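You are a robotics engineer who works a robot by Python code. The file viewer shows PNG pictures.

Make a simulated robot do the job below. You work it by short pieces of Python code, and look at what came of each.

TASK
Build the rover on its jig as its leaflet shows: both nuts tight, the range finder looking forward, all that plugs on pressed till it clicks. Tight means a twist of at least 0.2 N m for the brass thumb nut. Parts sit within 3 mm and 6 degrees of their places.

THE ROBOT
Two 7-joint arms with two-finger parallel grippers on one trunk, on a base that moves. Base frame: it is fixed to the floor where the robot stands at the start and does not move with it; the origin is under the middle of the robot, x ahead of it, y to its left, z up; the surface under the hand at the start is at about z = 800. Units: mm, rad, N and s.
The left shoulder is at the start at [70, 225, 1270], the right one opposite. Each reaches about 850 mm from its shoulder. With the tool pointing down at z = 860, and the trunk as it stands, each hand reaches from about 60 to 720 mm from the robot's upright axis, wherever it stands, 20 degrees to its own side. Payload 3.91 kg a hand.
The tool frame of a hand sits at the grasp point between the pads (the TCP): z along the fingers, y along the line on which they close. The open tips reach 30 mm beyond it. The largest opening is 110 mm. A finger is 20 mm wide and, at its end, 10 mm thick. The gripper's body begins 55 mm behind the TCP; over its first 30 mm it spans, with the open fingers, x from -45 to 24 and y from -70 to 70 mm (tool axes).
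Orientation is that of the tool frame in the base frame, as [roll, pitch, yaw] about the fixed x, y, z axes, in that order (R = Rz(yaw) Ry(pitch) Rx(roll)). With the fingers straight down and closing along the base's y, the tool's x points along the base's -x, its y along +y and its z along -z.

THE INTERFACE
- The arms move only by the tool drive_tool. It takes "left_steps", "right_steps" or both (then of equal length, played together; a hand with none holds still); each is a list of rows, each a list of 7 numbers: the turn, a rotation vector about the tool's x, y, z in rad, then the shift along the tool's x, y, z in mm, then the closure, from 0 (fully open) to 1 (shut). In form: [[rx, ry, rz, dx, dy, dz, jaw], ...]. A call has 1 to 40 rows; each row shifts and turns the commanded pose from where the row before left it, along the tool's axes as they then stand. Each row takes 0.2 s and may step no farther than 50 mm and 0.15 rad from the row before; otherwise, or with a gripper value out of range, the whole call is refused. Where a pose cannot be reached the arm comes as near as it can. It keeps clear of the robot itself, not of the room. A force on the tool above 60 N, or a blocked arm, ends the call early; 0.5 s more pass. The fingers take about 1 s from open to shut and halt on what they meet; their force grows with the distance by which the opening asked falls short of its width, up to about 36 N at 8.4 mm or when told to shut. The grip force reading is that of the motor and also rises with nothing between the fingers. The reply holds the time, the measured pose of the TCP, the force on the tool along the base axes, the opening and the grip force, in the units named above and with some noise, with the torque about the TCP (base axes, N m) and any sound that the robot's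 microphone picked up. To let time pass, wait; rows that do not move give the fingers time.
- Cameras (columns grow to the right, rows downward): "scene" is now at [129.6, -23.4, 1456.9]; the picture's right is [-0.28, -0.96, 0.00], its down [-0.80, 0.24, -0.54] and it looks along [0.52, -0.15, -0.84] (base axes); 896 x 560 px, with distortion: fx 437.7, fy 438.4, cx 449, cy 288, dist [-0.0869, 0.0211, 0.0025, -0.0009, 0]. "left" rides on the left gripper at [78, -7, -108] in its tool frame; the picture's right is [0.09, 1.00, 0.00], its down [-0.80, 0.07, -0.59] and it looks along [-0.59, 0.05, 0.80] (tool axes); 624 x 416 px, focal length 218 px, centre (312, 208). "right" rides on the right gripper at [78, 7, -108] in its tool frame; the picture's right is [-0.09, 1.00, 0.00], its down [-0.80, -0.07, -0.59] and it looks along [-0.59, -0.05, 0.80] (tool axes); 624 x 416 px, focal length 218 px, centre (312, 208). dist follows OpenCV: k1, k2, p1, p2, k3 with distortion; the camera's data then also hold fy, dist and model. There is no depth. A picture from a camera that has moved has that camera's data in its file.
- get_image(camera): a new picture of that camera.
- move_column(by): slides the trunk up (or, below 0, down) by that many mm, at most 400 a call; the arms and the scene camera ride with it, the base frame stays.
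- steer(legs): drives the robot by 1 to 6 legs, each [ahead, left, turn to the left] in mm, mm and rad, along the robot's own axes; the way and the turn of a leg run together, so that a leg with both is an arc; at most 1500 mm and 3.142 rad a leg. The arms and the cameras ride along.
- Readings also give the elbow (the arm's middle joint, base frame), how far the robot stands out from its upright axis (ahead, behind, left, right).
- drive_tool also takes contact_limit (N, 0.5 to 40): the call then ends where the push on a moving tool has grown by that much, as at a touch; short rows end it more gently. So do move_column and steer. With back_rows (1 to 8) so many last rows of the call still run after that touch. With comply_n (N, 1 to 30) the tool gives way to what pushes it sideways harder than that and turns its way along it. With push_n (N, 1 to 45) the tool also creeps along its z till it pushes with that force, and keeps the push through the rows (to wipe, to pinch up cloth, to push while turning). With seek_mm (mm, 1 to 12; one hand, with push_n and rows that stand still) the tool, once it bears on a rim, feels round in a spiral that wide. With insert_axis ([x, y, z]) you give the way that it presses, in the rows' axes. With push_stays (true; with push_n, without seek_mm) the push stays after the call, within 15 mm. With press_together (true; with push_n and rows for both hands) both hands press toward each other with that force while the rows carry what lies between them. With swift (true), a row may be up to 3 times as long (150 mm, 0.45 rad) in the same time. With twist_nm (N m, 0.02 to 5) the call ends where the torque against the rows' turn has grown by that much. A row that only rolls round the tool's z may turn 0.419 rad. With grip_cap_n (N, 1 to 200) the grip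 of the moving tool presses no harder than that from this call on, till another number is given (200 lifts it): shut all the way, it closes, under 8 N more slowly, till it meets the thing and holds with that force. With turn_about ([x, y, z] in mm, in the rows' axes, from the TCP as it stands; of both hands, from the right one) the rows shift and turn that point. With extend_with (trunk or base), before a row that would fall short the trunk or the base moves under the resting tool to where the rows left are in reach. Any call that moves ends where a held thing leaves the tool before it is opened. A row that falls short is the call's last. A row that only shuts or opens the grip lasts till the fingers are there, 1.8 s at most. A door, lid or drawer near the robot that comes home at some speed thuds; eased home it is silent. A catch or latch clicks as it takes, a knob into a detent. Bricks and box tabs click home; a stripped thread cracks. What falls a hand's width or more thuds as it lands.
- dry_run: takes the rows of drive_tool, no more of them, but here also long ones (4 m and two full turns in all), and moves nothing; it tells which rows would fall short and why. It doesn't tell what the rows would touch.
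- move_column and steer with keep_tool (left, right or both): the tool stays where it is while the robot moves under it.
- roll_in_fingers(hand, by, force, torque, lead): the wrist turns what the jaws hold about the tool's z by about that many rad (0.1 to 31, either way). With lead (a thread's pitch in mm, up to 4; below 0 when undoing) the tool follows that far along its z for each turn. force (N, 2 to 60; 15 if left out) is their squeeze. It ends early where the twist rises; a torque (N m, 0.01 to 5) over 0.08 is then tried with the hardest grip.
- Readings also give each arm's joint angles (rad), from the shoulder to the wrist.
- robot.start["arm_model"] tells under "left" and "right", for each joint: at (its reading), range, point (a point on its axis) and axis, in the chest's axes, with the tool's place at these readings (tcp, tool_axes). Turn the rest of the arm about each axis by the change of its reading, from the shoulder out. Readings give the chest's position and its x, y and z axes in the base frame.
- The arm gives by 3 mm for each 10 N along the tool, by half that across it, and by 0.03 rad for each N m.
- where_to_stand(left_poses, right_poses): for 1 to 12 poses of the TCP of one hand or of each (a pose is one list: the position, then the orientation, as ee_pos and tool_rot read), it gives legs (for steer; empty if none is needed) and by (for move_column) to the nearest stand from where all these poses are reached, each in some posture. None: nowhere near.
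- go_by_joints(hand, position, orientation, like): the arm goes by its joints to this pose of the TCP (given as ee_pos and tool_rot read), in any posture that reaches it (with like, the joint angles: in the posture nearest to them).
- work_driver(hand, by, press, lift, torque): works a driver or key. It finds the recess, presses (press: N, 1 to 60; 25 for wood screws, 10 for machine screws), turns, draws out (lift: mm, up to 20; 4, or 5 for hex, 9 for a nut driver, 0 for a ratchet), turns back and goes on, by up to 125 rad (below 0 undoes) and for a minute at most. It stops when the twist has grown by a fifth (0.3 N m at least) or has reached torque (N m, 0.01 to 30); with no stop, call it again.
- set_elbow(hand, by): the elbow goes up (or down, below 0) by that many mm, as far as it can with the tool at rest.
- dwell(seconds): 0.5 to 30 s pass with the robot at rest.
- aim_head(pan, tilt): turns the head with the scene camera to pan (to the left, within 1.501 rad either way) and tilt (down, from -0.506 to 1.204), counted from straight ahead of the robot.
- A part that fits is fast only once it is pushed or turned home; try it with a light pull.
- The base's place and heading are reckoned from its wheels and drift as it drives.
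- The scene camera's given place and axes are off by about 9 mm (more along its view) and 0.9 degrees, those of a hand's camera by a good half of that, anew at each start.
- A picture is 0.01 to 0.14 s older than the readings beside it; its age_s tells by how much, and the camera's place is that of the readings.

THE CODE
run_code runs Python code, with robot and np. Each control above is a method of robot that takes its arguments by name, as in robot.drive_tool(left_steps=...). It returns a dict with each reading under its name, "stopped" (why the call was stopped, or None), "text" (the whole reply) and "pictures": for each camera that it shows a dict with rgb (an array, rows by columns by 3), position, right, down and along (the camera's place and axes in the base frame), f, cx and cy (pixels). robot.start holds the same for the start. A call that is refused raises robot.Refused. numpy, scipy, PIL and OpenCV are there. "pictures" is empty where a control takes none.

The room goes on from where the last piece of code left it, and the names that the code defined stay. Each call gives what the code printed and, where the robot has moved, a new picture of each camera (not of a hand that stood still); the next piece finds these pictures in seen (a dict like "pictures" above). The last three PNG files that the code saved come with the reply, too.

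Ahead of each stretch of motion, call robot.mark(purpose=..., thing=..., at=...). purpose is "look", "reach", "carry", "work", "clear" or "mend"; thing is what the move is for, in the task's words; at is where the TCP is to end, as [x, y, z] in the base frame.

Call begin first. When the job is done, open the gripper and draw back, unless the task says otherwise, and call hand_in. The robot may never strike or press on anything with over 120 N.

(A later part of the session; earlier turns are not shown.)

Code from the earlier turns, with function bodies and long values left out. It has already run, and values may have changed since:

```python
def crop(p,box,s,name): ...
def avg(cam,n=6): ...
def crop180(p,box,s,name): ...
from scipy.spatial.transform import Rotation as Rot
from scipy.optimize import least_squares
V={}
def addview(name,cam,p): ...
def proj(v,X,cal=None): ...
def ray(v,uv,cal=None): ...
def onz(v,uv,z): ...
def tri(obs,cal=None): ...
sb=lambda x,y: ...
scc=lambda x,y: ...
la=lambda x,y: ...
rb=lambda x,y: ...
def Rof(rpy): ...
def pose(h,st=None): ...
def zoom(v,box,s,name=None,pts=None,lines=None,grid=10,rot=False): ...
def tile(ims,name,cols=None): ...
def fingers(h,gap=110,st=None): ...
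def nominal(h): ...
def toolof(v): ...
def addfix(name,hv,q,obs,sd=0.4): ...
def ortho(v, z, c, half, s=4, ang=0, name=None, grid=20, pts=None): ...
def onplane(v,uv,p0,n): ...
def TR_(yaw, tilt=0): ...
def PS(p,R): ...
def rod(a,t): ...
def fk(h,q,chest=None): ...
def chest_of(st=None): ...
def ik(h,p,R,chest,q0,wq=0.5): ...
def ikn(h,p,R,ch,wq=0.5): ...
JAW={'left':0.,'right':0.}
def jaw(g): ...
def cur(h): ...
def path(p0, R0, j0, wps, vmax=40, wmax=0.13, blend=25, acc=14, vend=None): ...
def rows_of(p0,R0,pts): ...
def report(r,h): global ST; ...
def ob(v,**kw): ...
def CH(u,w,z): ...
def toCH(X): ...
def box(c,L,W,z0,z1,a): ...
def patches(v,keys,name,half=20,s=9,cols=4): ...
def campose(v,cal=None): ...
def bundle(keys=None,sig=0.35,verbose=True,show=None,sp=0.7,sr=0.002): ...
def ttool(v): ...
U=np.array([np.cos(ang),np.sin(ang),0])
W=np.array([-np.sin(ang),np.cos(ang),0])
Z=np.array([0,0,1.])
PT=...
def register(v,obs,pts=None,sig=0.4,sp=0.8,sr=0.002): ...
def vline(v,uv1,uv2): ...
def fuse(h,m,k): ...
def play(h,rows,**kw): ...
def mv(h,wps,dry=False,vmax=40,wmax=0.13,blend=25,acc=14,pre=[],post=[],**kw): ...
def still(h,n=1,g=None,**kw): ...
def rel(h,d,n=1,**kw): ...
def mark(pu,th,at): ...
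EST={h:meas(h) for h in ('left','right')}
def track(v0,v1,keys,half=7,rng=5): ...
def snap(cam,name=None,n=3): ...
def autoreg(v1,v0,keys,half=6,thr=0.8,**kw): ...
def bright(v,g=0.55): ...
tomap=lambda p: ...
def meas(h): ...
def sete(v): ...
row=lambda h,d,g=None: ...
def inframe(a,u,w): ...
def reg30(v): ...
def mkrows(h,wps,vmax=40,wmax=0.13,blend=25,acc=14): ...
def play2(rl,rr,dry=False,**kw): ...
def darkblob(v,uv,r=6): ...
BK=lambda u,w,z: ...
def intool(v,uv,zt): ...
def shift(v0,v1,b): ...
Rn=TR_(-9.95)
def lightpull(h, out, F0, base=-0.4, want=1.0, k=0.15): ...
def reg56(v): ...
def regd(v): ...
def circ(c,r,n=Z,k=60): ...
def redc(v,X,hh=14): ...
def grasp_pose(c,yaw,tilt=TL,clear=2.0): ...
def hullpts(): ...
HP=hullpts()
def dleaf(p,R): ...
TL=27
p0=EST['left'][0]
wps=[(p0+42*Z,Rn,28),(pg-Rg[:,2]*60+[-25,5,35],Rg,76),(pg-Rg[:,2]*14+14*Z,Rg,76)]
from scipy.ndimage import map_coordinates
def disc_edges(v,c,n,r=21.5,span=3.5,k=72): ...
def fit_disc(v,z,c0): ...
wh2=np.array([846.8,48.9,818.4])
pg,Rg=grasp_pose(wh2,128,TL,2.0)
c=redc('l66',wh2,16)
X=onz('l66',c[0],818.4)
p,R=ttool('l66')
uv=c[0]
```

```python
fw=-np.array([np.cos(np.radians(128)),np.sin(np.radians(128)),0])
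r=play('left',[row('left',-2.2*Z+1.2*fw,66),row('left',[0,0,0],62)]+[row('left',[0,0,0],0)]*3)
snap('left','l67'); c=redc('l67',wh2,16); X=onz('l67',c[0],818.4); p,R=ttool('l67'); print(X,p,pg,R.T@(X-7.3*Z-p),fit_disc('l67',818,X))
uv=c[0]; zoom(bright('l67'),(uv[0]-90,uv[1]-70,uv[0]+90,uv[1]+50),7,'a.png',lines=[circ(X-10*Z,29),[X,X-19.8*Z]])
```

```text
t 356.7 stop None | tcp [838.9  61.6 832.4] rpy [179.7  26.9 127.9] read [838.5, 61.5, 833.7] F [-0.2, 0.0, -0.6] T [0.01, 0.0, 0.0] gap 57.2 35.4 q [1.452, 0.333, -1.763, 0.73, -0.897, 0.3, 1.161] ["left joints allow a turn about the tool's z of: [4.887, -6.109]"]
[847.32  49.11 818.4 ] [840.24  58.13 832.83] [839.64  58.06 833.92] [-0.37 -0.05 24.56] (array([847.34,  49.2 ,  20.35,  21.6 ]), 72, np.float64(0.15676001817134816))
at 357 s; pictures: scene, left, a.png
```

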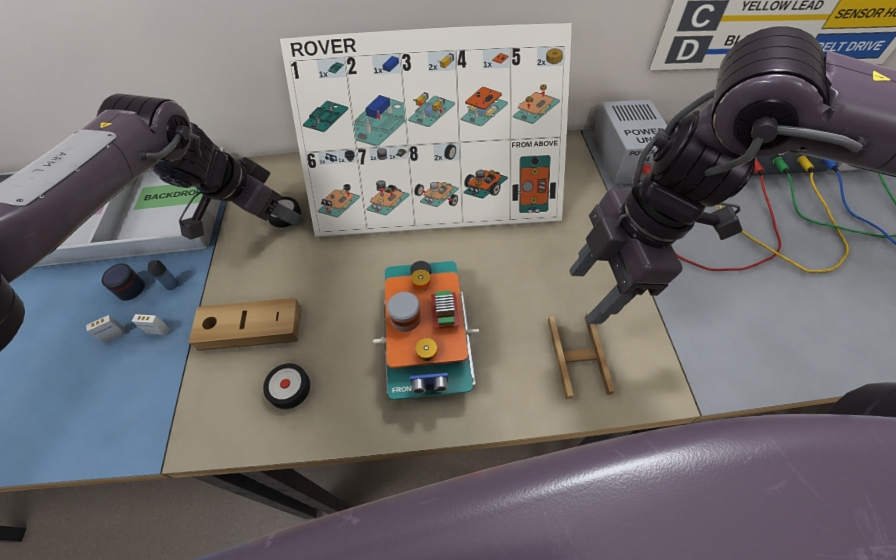

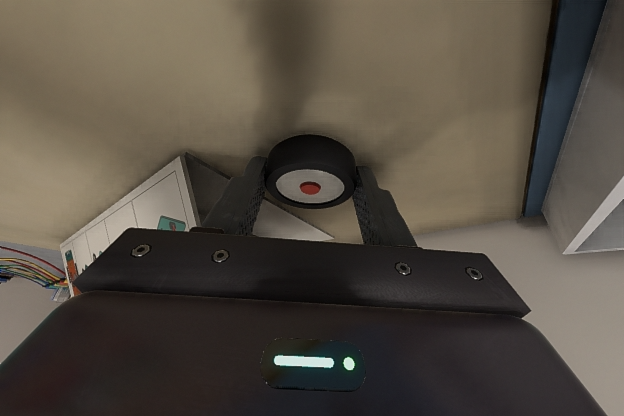

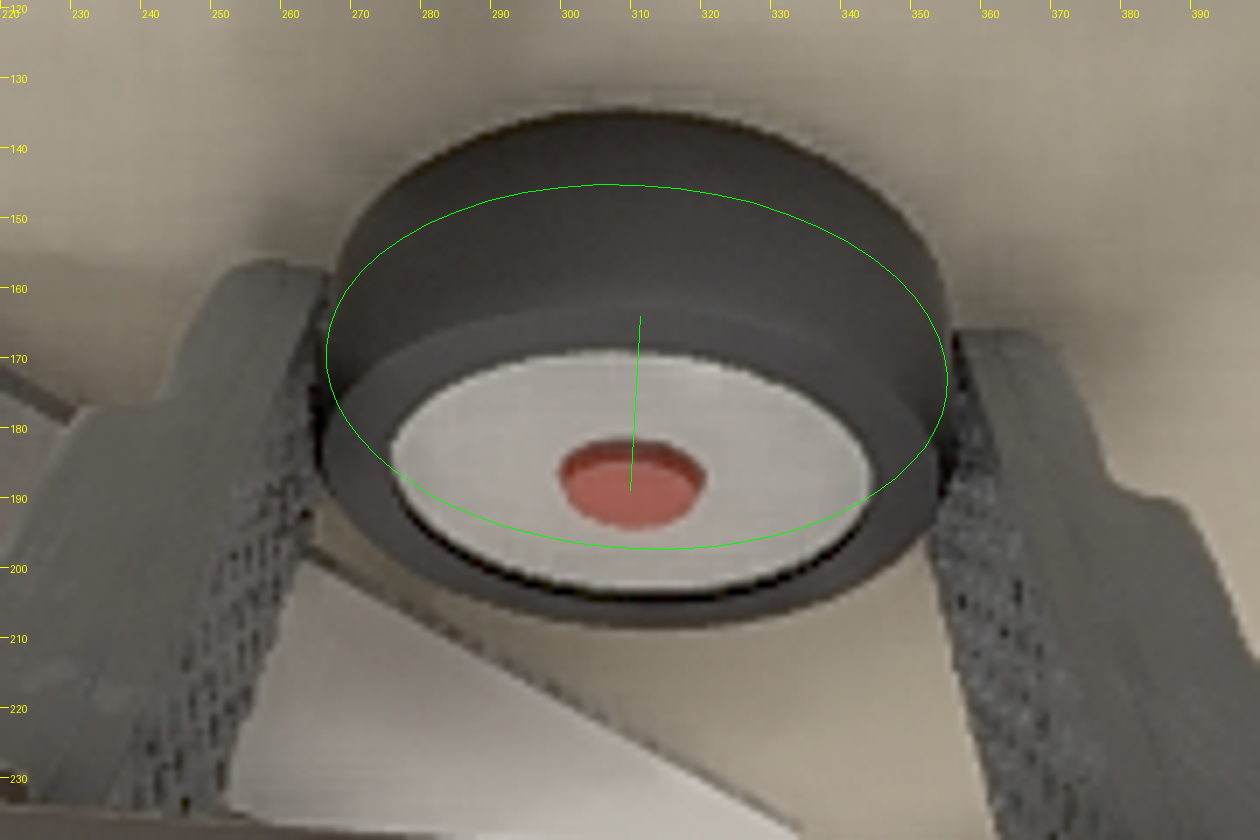

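```python
v='l67'; p,R=ttool(v); cp=campose(V[v],None)[1]; X=onz(v,redc(v,wh2,16)[0],818.4); X=cp+1.005*(X-cp)
capL=R.T@(X-p); axL=R.T@(-Z); print(capL,axL,np.degrees(np.arctan2(axL[0],axL[2])))
axL=np.array([np.sin(np.radians(27)),0,np.cos(np.radians(27))])
faceL=capL+19.8*axL
RmL=TR_(260.05,-63); print(RmL@axL,-W)
SHL=lambda w:CH(-20.4,w,855.3)
for w in (110,70,57):
    pm=SHL(w)-RmL@faceL; print(toCH(pm),ikn('left',pm,RmL,chest_of()))
    B=pm+HP@RmL.T; i=B[:,2].argmin(); print('lowest',toCH(B[i]))
from scipy.spatial.transform import Slerp
def swing(R0,R1,roll,t,tr=None):
    # R1 reached from R0 by a lean plus a roll (deg) about the tool's z
    Rz=lambda a:Rot.from_euler('z',a,degrees=True).as_matrix()
    L=Slerp([0,1],Rot.from_matrix(np.array([R0,R1@Rz(-roll)])))(t).as_matrix()
    return L@Rz(roll*(t if tr is None else tr))
p0,R0=EST['left']; pre=SHL(105)-RmL@faceL
p1=p0+40*Z-20*R0[:,2]
ctrl=np.array([p1,[760,110,960],[600,60,960],pre+25*Z+10*W])
bez=lambda C,t:(1-t)**3*C[0]+3*t*(1-t)**2*C[1]+3*t*t*(1-t)*C[2]+t**3*C[3]
for roll in (180,):
    wps=[(p1,R0,0)]+[(bez(ctrl,t),swing(R0,RmL,roll,t**1.5,t),0) for t in np.linspace(0.1,1,10)]+[(pre,RmL,0)]
    P=path(p0,R0,1,wps,40,0.14,12)
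    print([round(dleaf(p,R)) for p,R,j in P]); print([round((p+HP@R.T)[:,2].min()) for p,R,j in P])
    print([toCH(p+R@[78,0,-108]).round() for p,R,j in P[::4]])
    mv('left',wps,dry=True,wmax=0.14,blend=12)
```

```text
[-4.05  0.   18.66] [ 0.45 -0.    0.89] 26.967536889450056
[-0.17 -0.98 -0.  ] [-0.17 -0.98 -0.  ]
[-20.4  144.59 867.38] (array([ 1.29,  1.06, -1.77,  1.81, -0.54,  0.69, -2.45]), np.float64(0.0033392495431633184))
lowest [ 31.6  120.61 843.94]
[-20.4  104.59 867.38] (array([ 1.21,  1.  , -1.69,  1.84, -0.53,  0.59, -2.4 ]), np.float64(0.006230489616392704))
lowest [ 31.6   80.61 843.94]
[-20.4   91.59 867.38] (array([ 1.19,  0.97, -1.66,  1.85, -0.54,  0.56, -2.39]), np.float64(0.0058980815873082215))
lowest [ 31.6   67.61 843.94]
[21, 18, 24, 39, 54, 64, 70, 70, 68, 70, 76, 84, 93, 103, 116, 131, 146, 155, 159, 158, 159, 160, 161, 164, 168, 171, 176, 181, 184, 187, 185, 178, 175]
[809, 832, 859, 864, 868, 872, 875, 878, 880, 881, 883, 883, 884, 884, 884, 884, 884, 882, 881, 879, 878, 876, 875, 873, 873, 871, 871, 870, 870, 869, 868, 853, 844]
[array([177., 321., 903.]), array([166., 349., 968.]), array([161., 366., 990.]), array([ 155.,  355., 1009.]), array([ 138.,  322., 1024.]), array([ 105.,  280., 1035.]), array([  59.,  241., 1037.]), array([   6.,  217., 1025.]), array([-20., 200., 986.])]
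33 every row is in reach
at 357 s; pictures: scene
```

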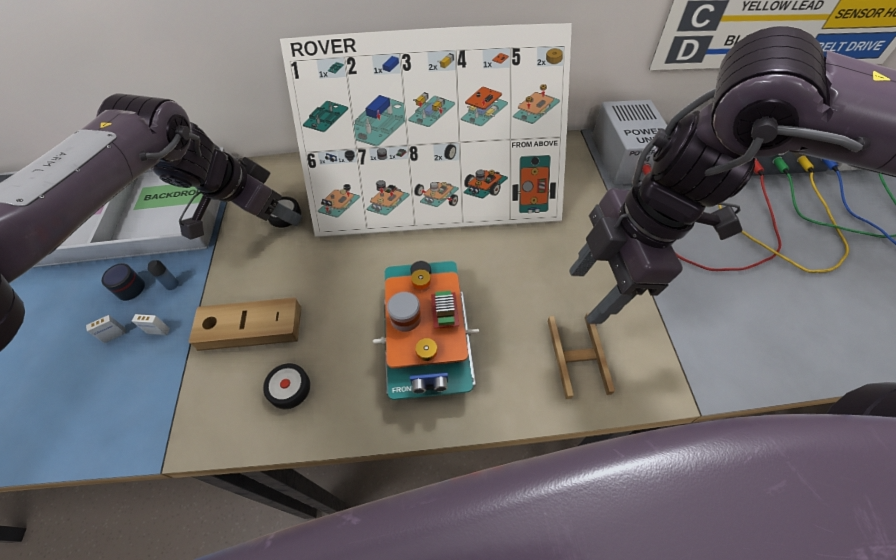

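```python
pre=SHL(100)-RmL@faceL
mark('carry','wheel',SHL(57)-RmL@faceL)
ctrl=np.array([p1,[760,110,960],[600,60,960],pre+25*Z+10*W])
wps=[(p1,R0,0)]+[(bez(ctrl,t),swing(R0,RmL,180,t**1.5,t),0) for t in np.linspace(0.1,1,10)]+[(pre,RmL,0)]
mv('left',wps,wmax=0.14,blend=12)
snap('left','l68'); snap('scene','s68')
print(toCH(EST['left'][0]),toCH(meas('left')[0]),toCH(pre))
uv=proj('s68',SHL(85)); zoom('s68',(uv[0]-60,uv[1]-45,uv[0]+60,uv[1]+45),9,'a.png')
zoom(bright('l68',0.7),(200,40,420,220),6,'b.png',lines=[[SHL(57.2),SHL(68.3)]])
```

```text
t 364.3 stop None | tcp [538.6   4.  866.9] rpy [179.6 -63.1 -99.3] read [537.2, 4.9, 865.9] F [-0.3, -0.5, -0.5] T [0.01, 0.0, 0.01] gap 57.2 35.8 q [1.576, 1.009, -2.175, 1.854, -0.241, 0.702, -2.288] ["left joints allow a turn about the tool's z of: [0.873, -5.585]"]
[-20.45 134.21 867.21] [-20.55 133.51 866.91] [-20.4  134.59 867.38]
at 364 s; pictures: scene, left, a.png, b.png
```

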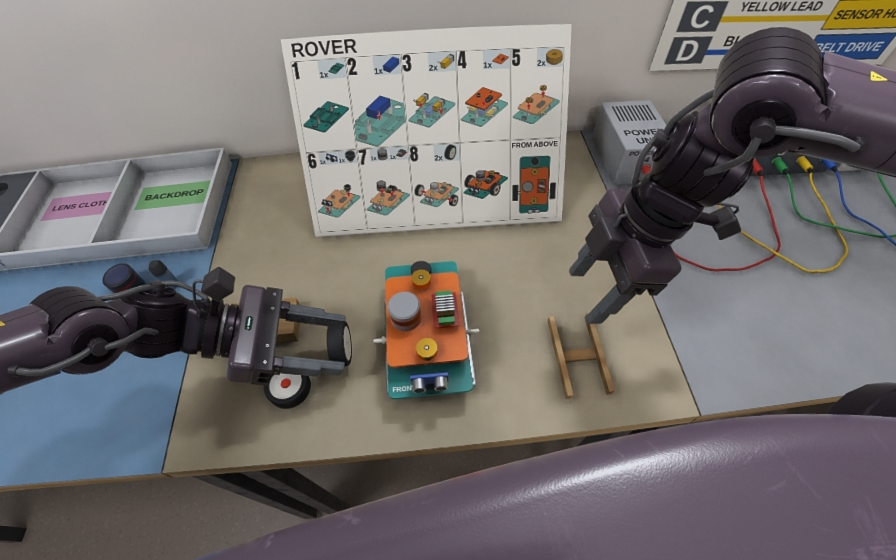

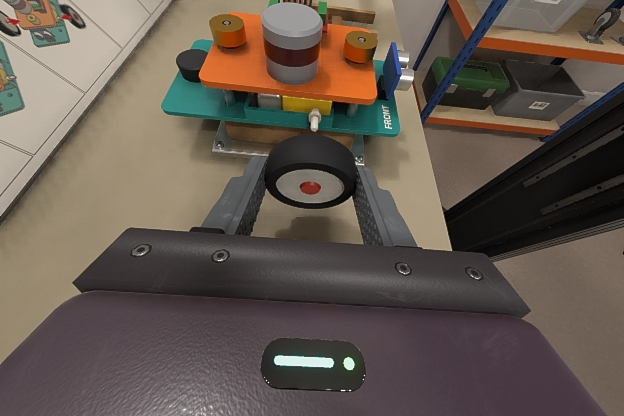

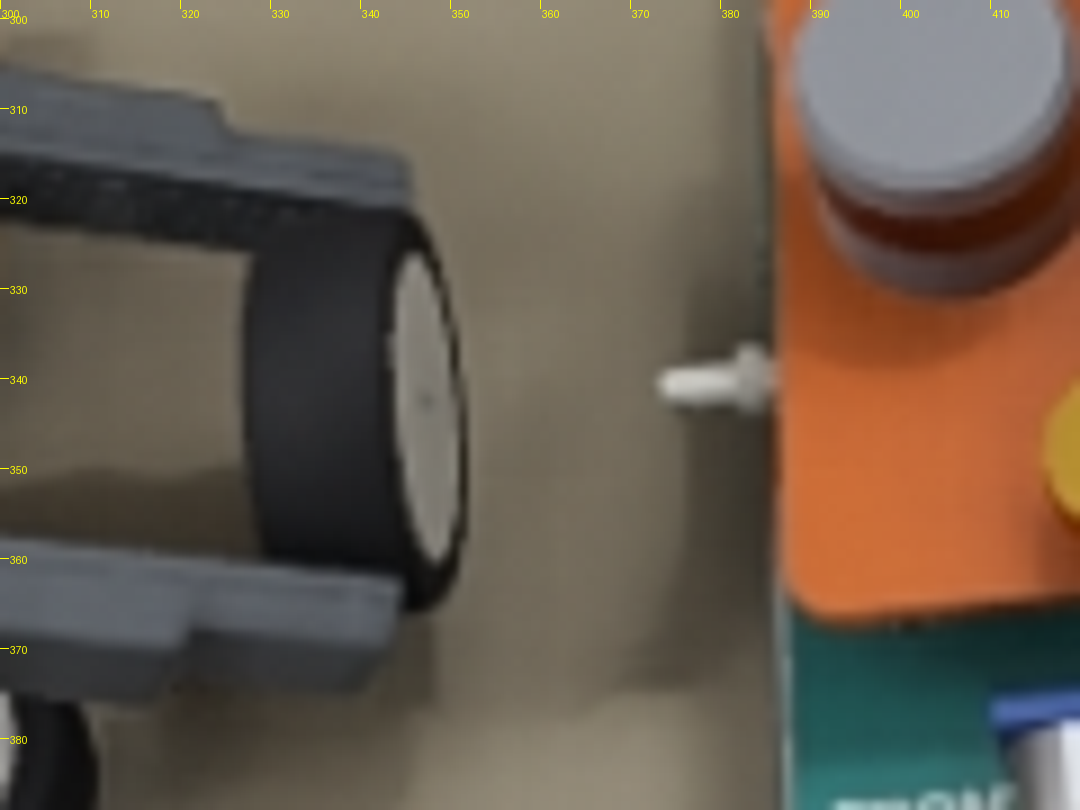

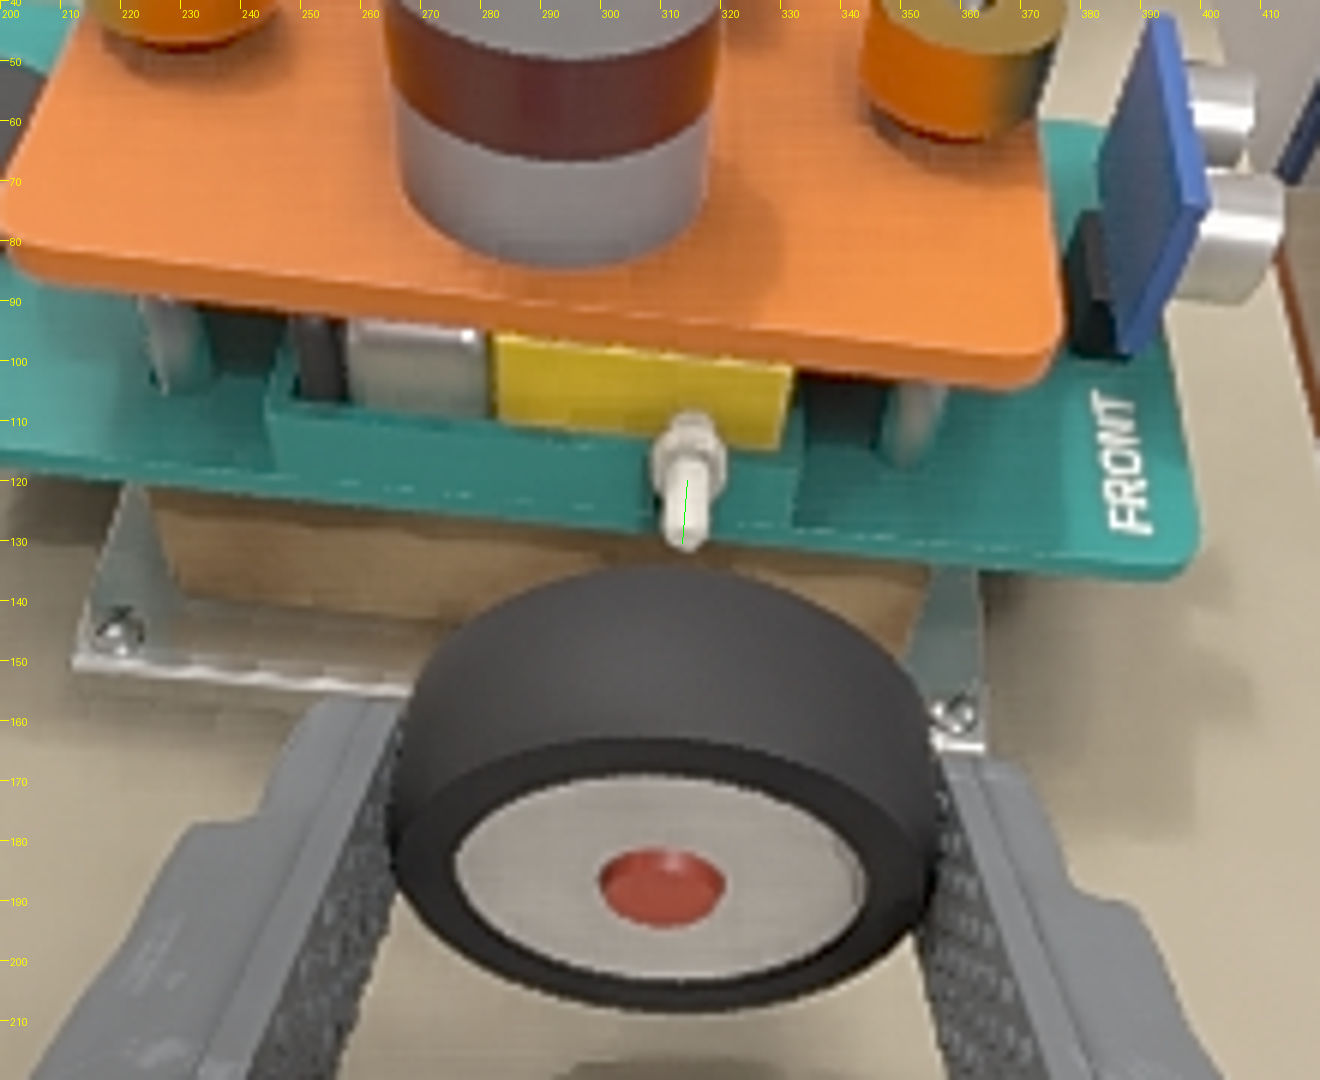

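```python
snap('scene','s68',8); snap('left','l68',6)
p,R=ttool('l68'); F=p+R@faceL; ax=R@axL; print('face',toCH(F),'axis',ax@U,ax@W,ax[2], redc('l68',p+R@capL,16)[0],redc('l67',wh2,16)[0])
def shaftlines(S,sg):
    return [circ(S(sg*57.2),4.6,W),circ(S(sg*53.6),4.6,W),circ(S(sg*67.4),2.7,W),circ(S(sg*68.3),1.9,W)]
wl=[circ(F,29,ax),circ(F-19.8*ax,29,ax),circ(F-0.5*ax,21.9,ax)]
a=zoom(bright('s68',0.7),(320,315,392,370),16,lines=wl+shaftlines(SHL,1)); a.save('a.png')
b=zoom('l68',(298,102,330,136),22,grid=5); b2=zoom('l68',(298,102,330,136),22,grid=5,lines=shaftlines(SHL,1)); tile([b,b2],'b.png')
zoom('l68',(180,0,420,120),7,'c.png',pts=[PT['studF'],PT['studB']],lines=[[CH(-66.5,49.3,869.4),CH(65.7,49.3,869.4),CH(65.7,-50.7,869.4)],[CH(-66.5,49.3,869.4),CH(-66.5,-50.7,869.4)]])
```

```text
face [-20.42  99.61 855.18] axis 0.0018076668005555972 -0.9999974777499857 0.0013329795219738985 [310.42 187.98] [310.07 189.01]
at 364 s; pictures: a.png, b.png, c.png
```

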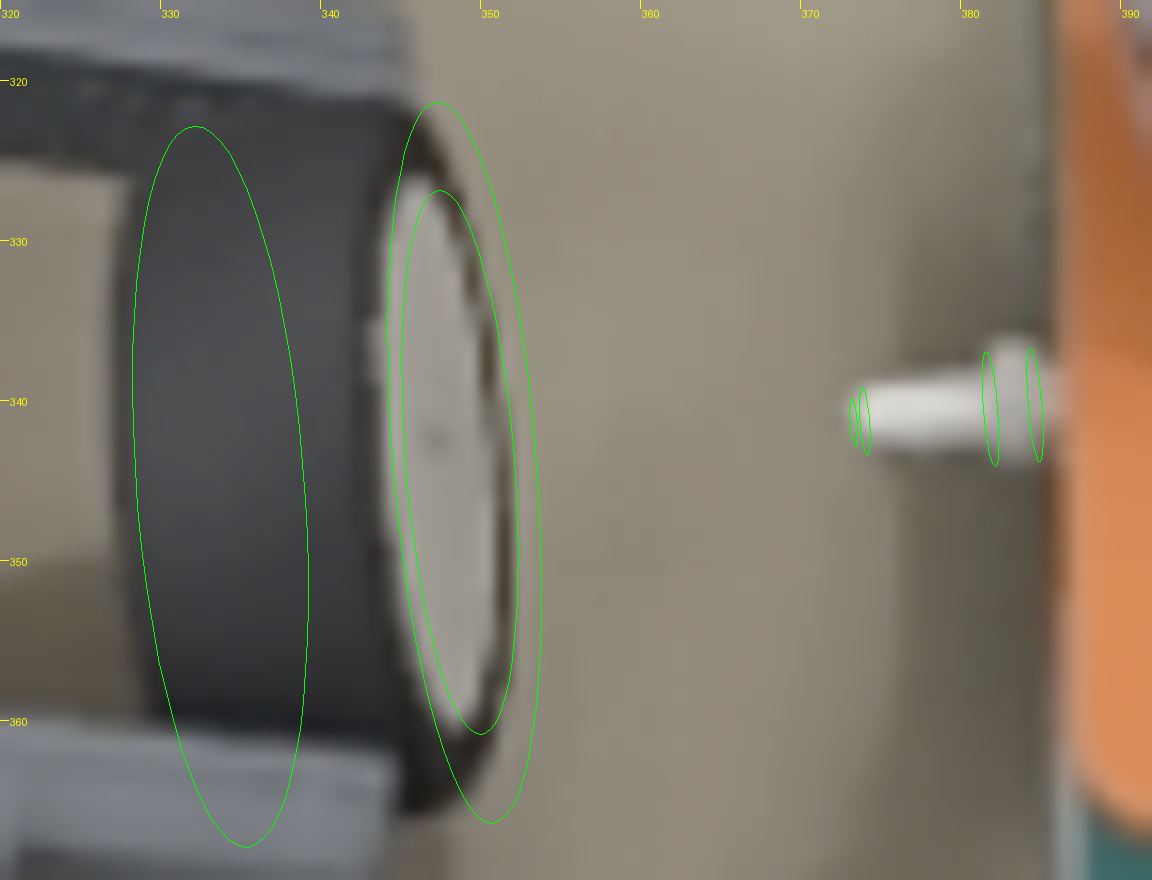

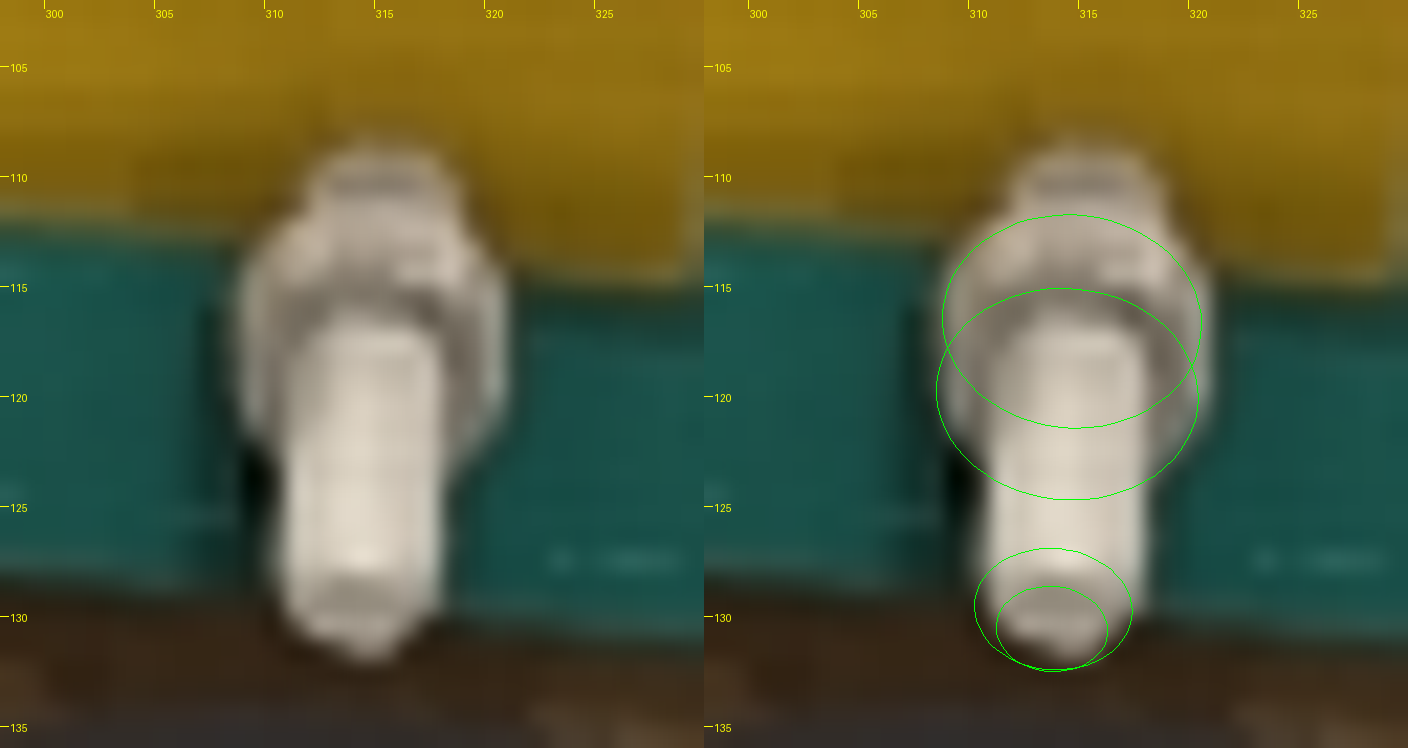

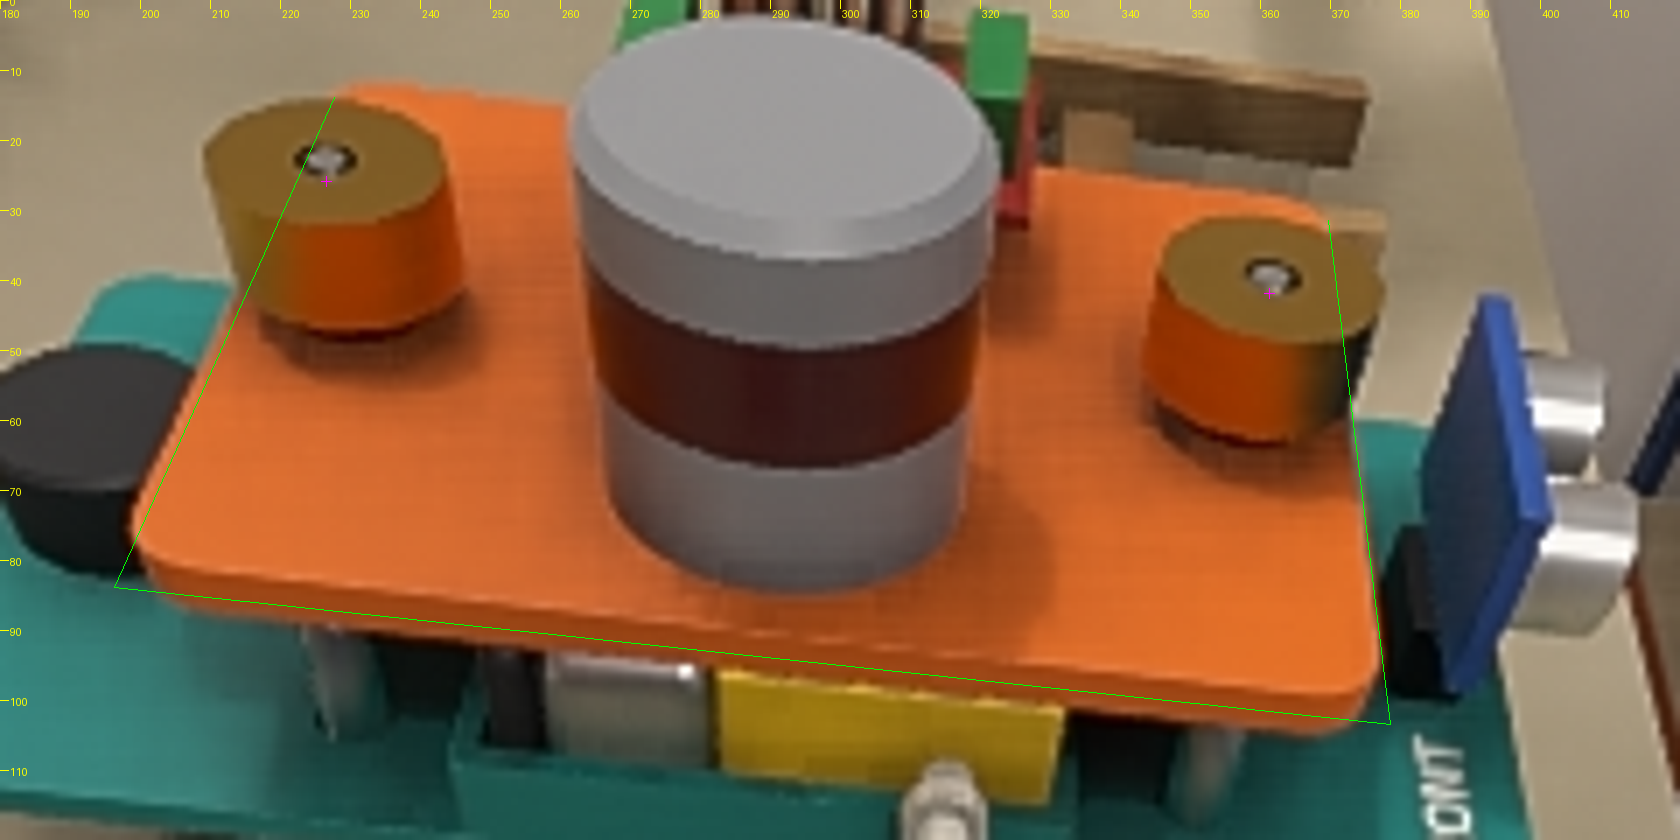

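```python
p0,R0=EST['left']
mv('left',[(p0-30*W-0.4*U-0.3*Z,R0,0)],vmax=12)
snap('scene','s69',8); snap('left','l69',4)
p,R=ttool('l69'); F=p+R@faceL; ax=R@axL; print('face',toCH(F),'axis',ax@U,ax@W,ax[2])
wl=[circ(F,29,ax),circ(F-19.8*ax,29,ax),circ(F-0.5*ax,21.9,ax)]
tile([zoom(bright('s69',0.7),(343,313,395,368),16),zoom(bright('s69',0.7),(343,313,395,368),16,lines=wl+shaftlines(SHL,1))],'a.png')
zoom('l69',(180,0,420,140),7,'c.png',pts=[PT['studF'],PT['studB']],lines=[[CH(-66.5,49.3,869.4),CH(65.7,49.3,869.4),CH(65.7,-50.7,869.4)],[CH(-66.5,49.3,869.4),CH(-66.5,-50.7,869.4)]]+shaftlines(SHL,1))
```

```text
t 365.3 stop None | tcp [535.6 -25.5 866.5] rpy [179.6 -63.  -99.2] read [534.5, -24.7, 866.0] F [-0.4, -0.7, 0.8] T [0.01, 0.03, 0.0] gap 57.2 35.5 q [1.541, 0.955, -2.142, 1.874, -0.216, 0.632, -2.248] ["left joints allow a turn about the tool's z of: [0.873, -5.585]"]
face [-19.88  69.51 854.81] axis 0.003171573473481988 -0.9999947229011142 0.0007037695841495413
at 365 s; pictures: scene, left, a.png, c.png
```

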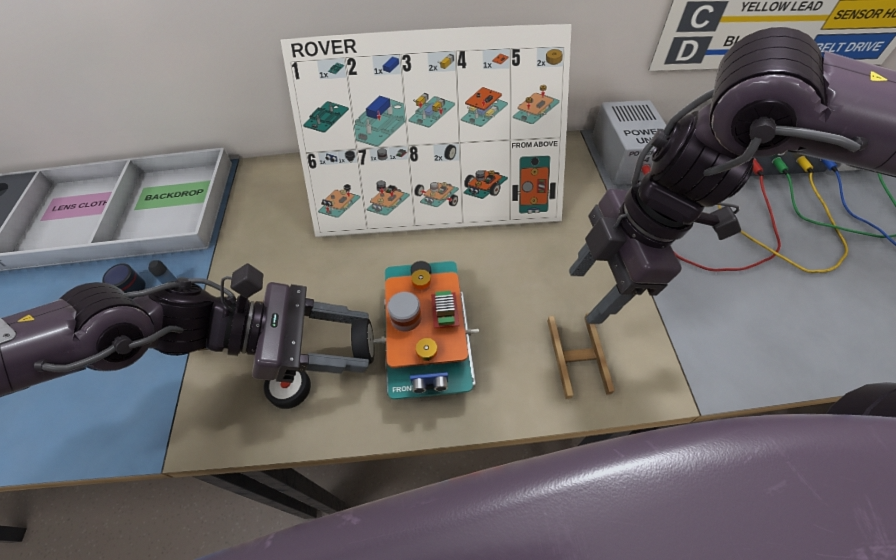

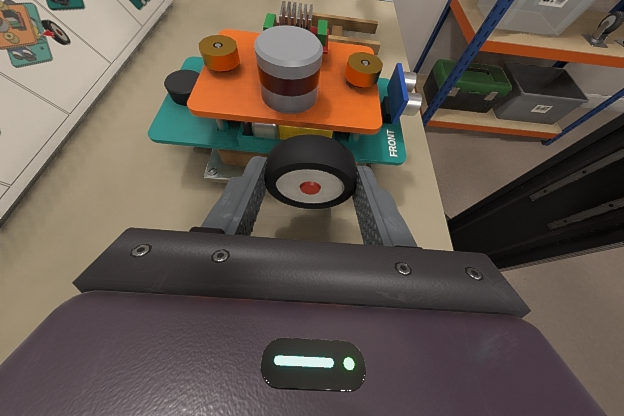

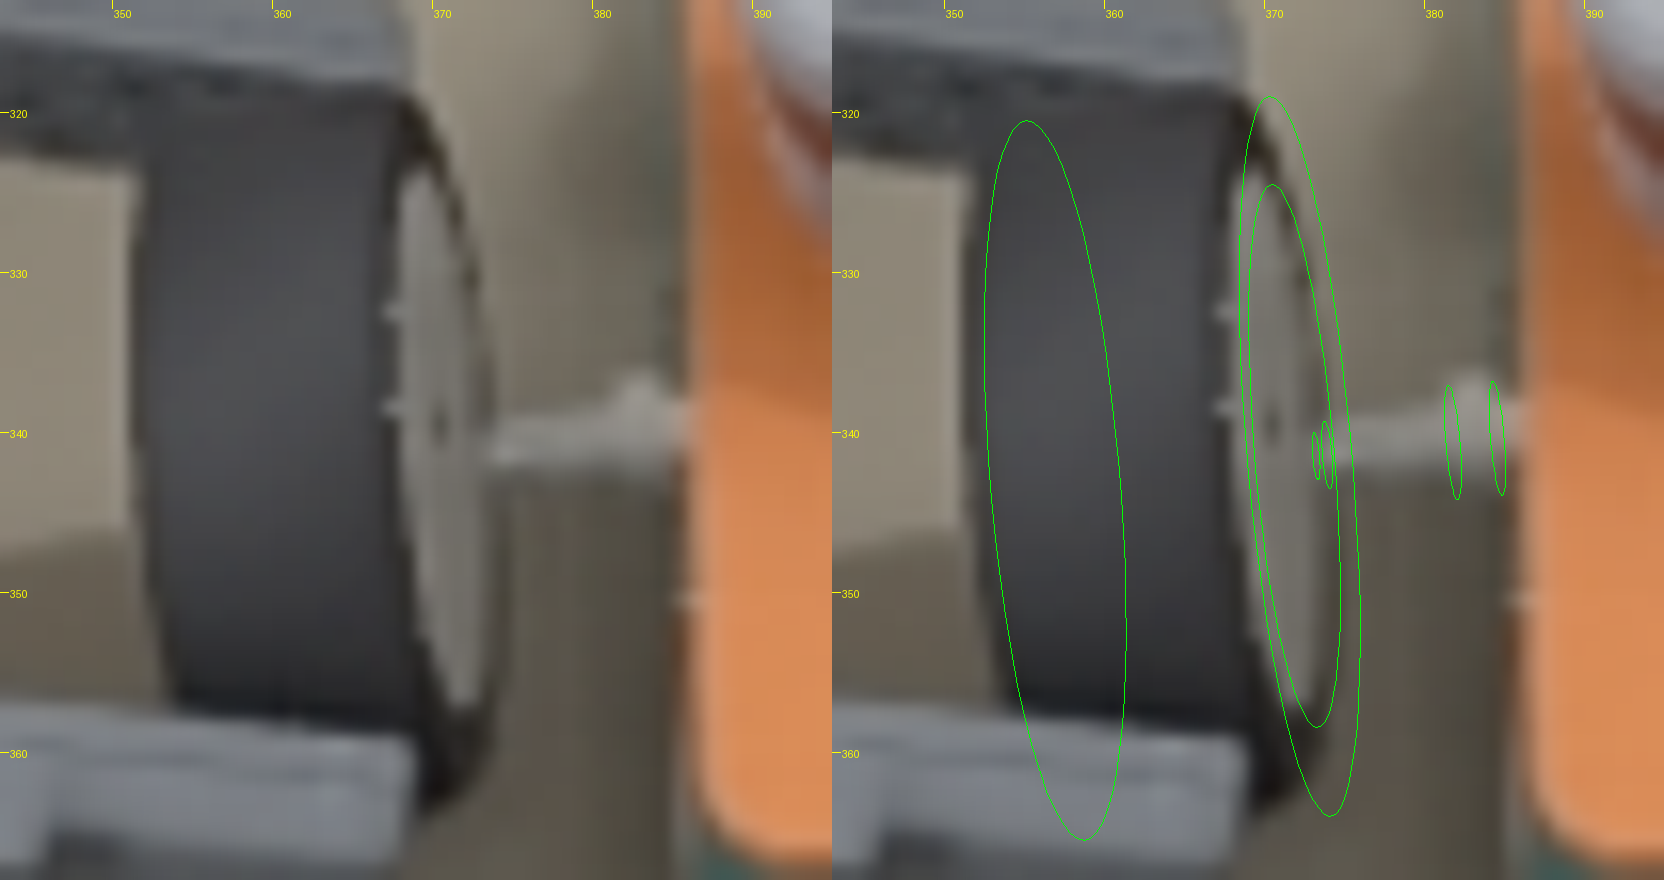

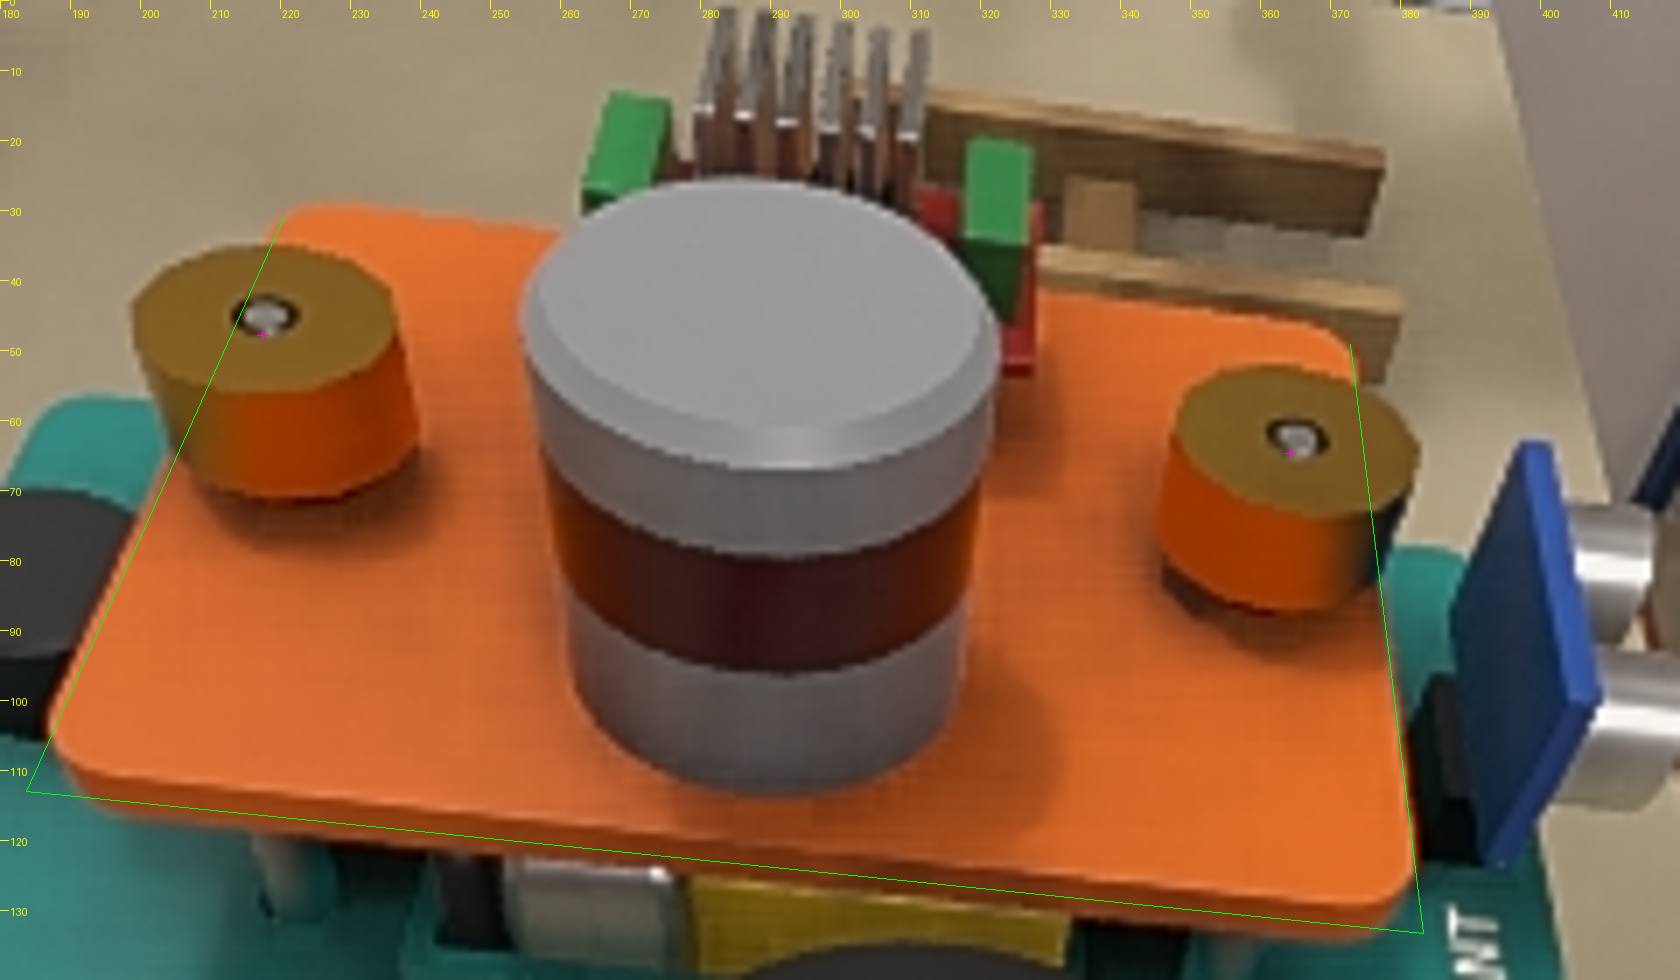

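```python
rows=[row('left',-1.0*U-0.3*Z-0.5*W),row('left',[0,0,0])]+[row('left',-1.5*W)]*12
r=play('left',rows,contact_limit=9)
EST['left']=meas('left')
snap('scene','s70',6); snap('left','l70',4)
p,R=ttool('l70'); F=p+R@faceL; ax=R@axL; print('face',toCH(F),'axis',ax@U,ax@W,ax[2])
tile([zoom(bright('s69',0.7),(343,313,395,368),16),zoom(bright('s70',0.7),(343,313,395,368),16)],'a.png')
```

```text
t 368.6 stop None | tcp [529.2 -40.  865.9] rpy [179.7 -62.8 -99.2] read [530.1, -39.4, 867.0] F [2.7, 5.7, -3.0] T [0.18, -0.06, -0.04] gap 57.2 35.8 q [1.527, 0.929, -2.124, 1.894, -0.211, 0.585, -2.227] ["left joints allow a turn about the tool's z of: [0.873, -5.585]", 'heard: snap']
face [-20.98  54.08 854.76] axis 0.005953342910550452 -0.9999743178700595 -0.003990151437978182
at 369 s; pictures: scene, left, a.png
```

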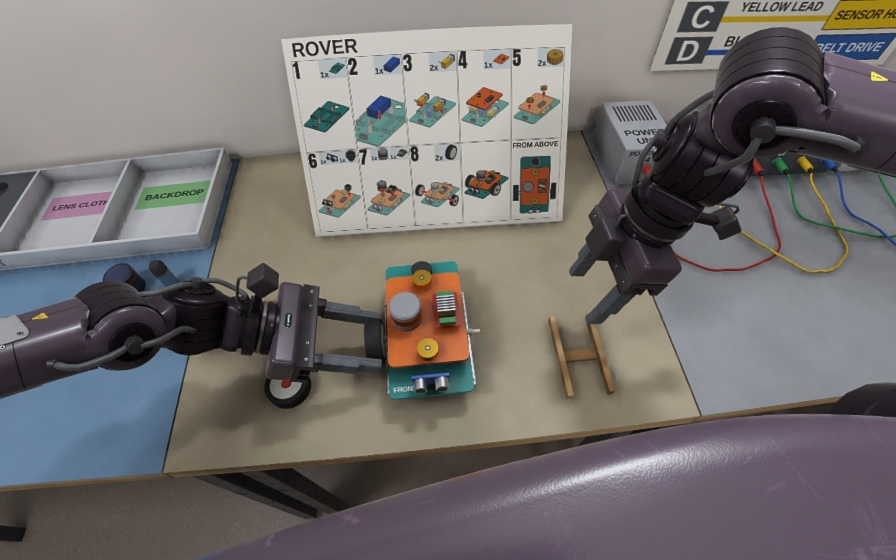

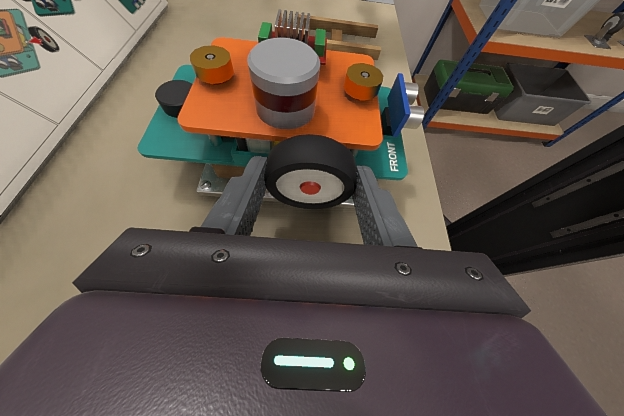

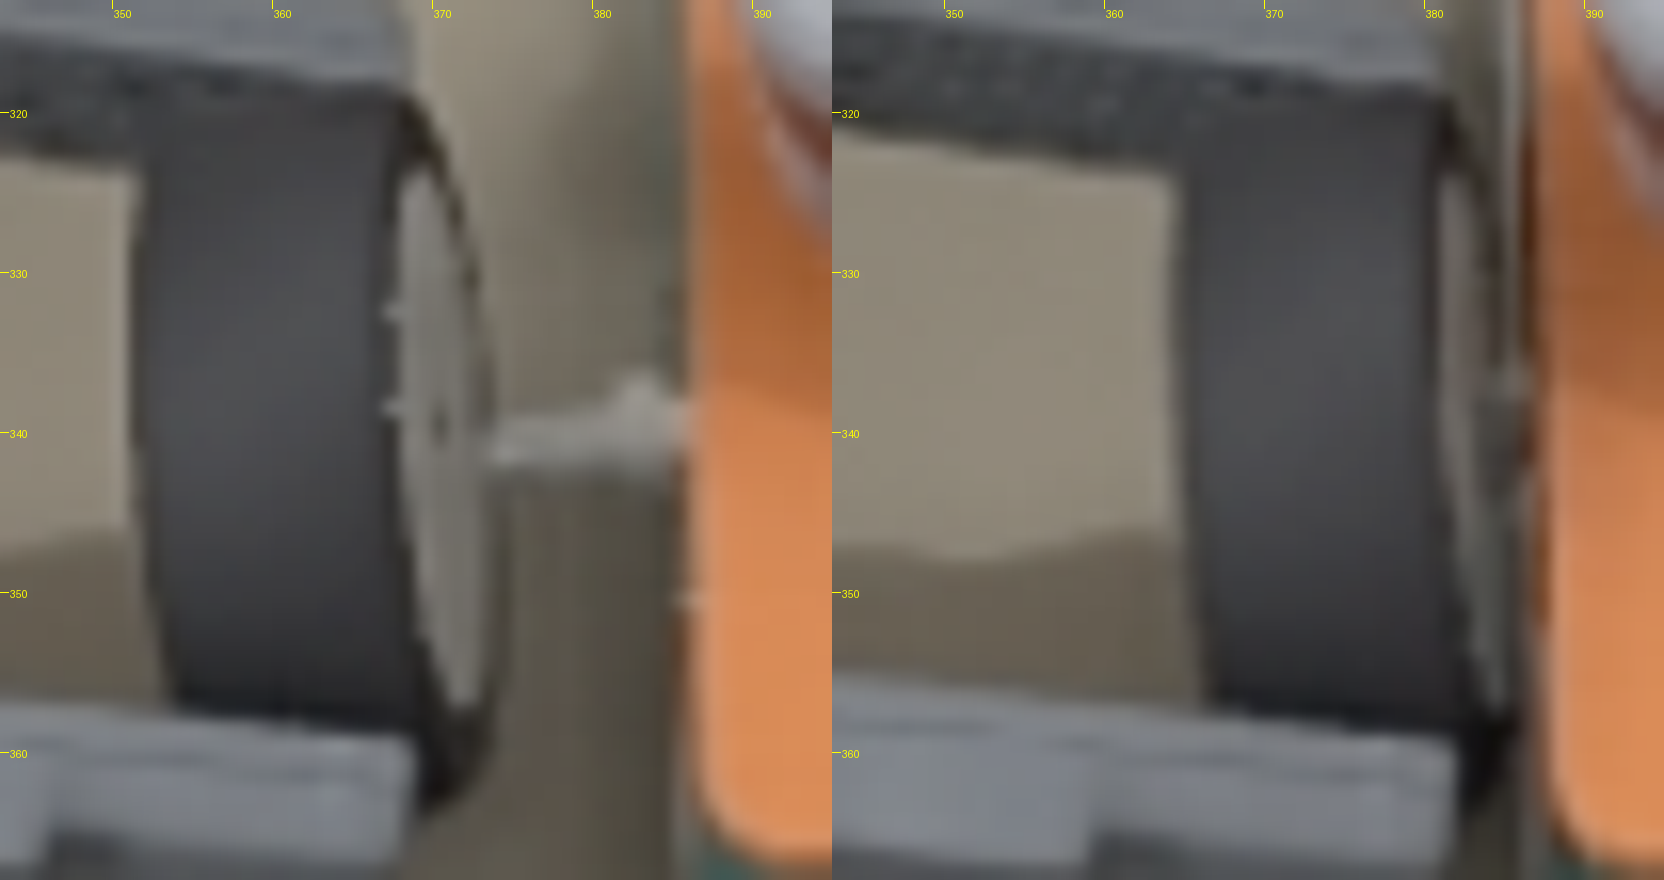

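```python
mark('work','wheel',EST['left'][0]+2*W)
r=play('left',[row('left',1.0*W-0.15*Z)]*2+[row('left',[0,0,0])]*3)
f=np.array(r['left_wrist_force']); print(f@U,f@W,f[2])
snap('scene','s71',6)
tile([zoom(bright('s70',0.7),(343,313,395,368),16),zoom(bright('s71',0.7),(343,313,395,368),16)],'a.png')
# plan right hand
for yaw in (20,40,60,80,100):
    R=TR_(yaw,-27); p=PT['wh1']+[0,0,-7.3]-R[:,2]*25.5
    B=np.array([toCH(x) for x in p+HP@R.T]); m=(B[:,1]<85)&(B[:,0]>-110)
    print(yaw,'lowest over rover',B[m,2].min() if m.any() else None,ikn('right',p,R,chest_of()))
for yaw in (200,215,230):
    R=TR_(yaw,22); p=PT['wh1']+[0,0,-7.3]-R[:,2]*25.5
    B=np.array([toCH(x) for x in p+HP@R.T]); m=(B[:,1]<85)&(B[:,0]>-110)
    print(yaw,'lowest over rover',B[m,2].min() if m.any() else None,ikn('right',p,R,chest_of()))
for w in (135,92):
    print(ikn('right',CH(-20,-w,868),TR_(80,-63),chest_of()))
print(robot.start['arm_model']['right']['range'])
```

```text
t 369.7 stop None | tcp [530.8 -39.8 866. ] rpy [180.  -63.  -99.4] read [530.1, -39.2, 866.6] F [2.9, 2.3, 0.2] T [0.01, 0.02, 0.04] gap 57.2 35.7 q [1.524, 0.93, -2.126, 1.89, -0.206, 0.588, -2.232] ["left joints allow a turn about the tool's z of: [0.873, -5.585]"]
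2.458966831458938 2.766492747466508 0.2
20 lowest over rover 889.151065334274 (array([ 1.54, -0.17, -1.87,  1.67, -1.24, -0.53, -0.08]), np.float64(0.037664347865755426))
40 lowest over rover 873.1129478988834 (array([ 1.48,  0.01, -1.83,  1.76, -1.07, -0.54, -0.6 ]), np.float64(0.0019757002584517426))
60 lowest over rover 889.151065334274 (array([ 1.38,  0.15, -1.74,  1.78, -0.98, -0.46, -1.14]), np.float64(0.00015371283777715965))
80 lowest over rover 924.706453925355 (array([ 1.33,  0.21, -1.67,  1.72, -0.97, -0.28, -1.58]), np.float64(0.002928515318841479))
100 lowest over rover 889.151065334274 (array([ 1.39,  0.18, -1.71,  1.61, -0.96, -0.03, -1.93]), np.float64(0.0008299748378791927))
200 lowest over rover 915.2832784749346 (array([ 1.95, -0.37, -2.16,  1.69, -0.87, -0.11, -3.  ]), np.float64(0.003426755861029972))
215 lowest over rover 898.5939690927326 (array([ 1.41, -0.04, -1.73,  1.67, -1.24, -0.52,  2.61]), np.float64(0.015606134665773076))
230 lowest over rover 880.7534927606117 (array([ 1.4 ,  0.04, -1.72,  1.7 , -1.14, -0.45,  2.27]), np.float64(0.002417153184507811))
(array([ 0.7 ,  1.53, -1.33,  2.1 , -0.33,  0.54, -2.4 ]), np.float64(0.00022345042585452732))
(array([ 0.84,  1.43, -1.46,  2.13, -0.32,  0.43, -2.35]), np.float64(0.00021835252319688423))
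[[-1.15192, 2.96706], [-0.40143, 2.56563], [-2.56563, 2.56563], [0.03491, 2.51327], [-1.46608, 1.46608], [-2.00713, 2.00713], [-3.00197, 3.00197]]
at 370 s; pictures: scene, a.png
```

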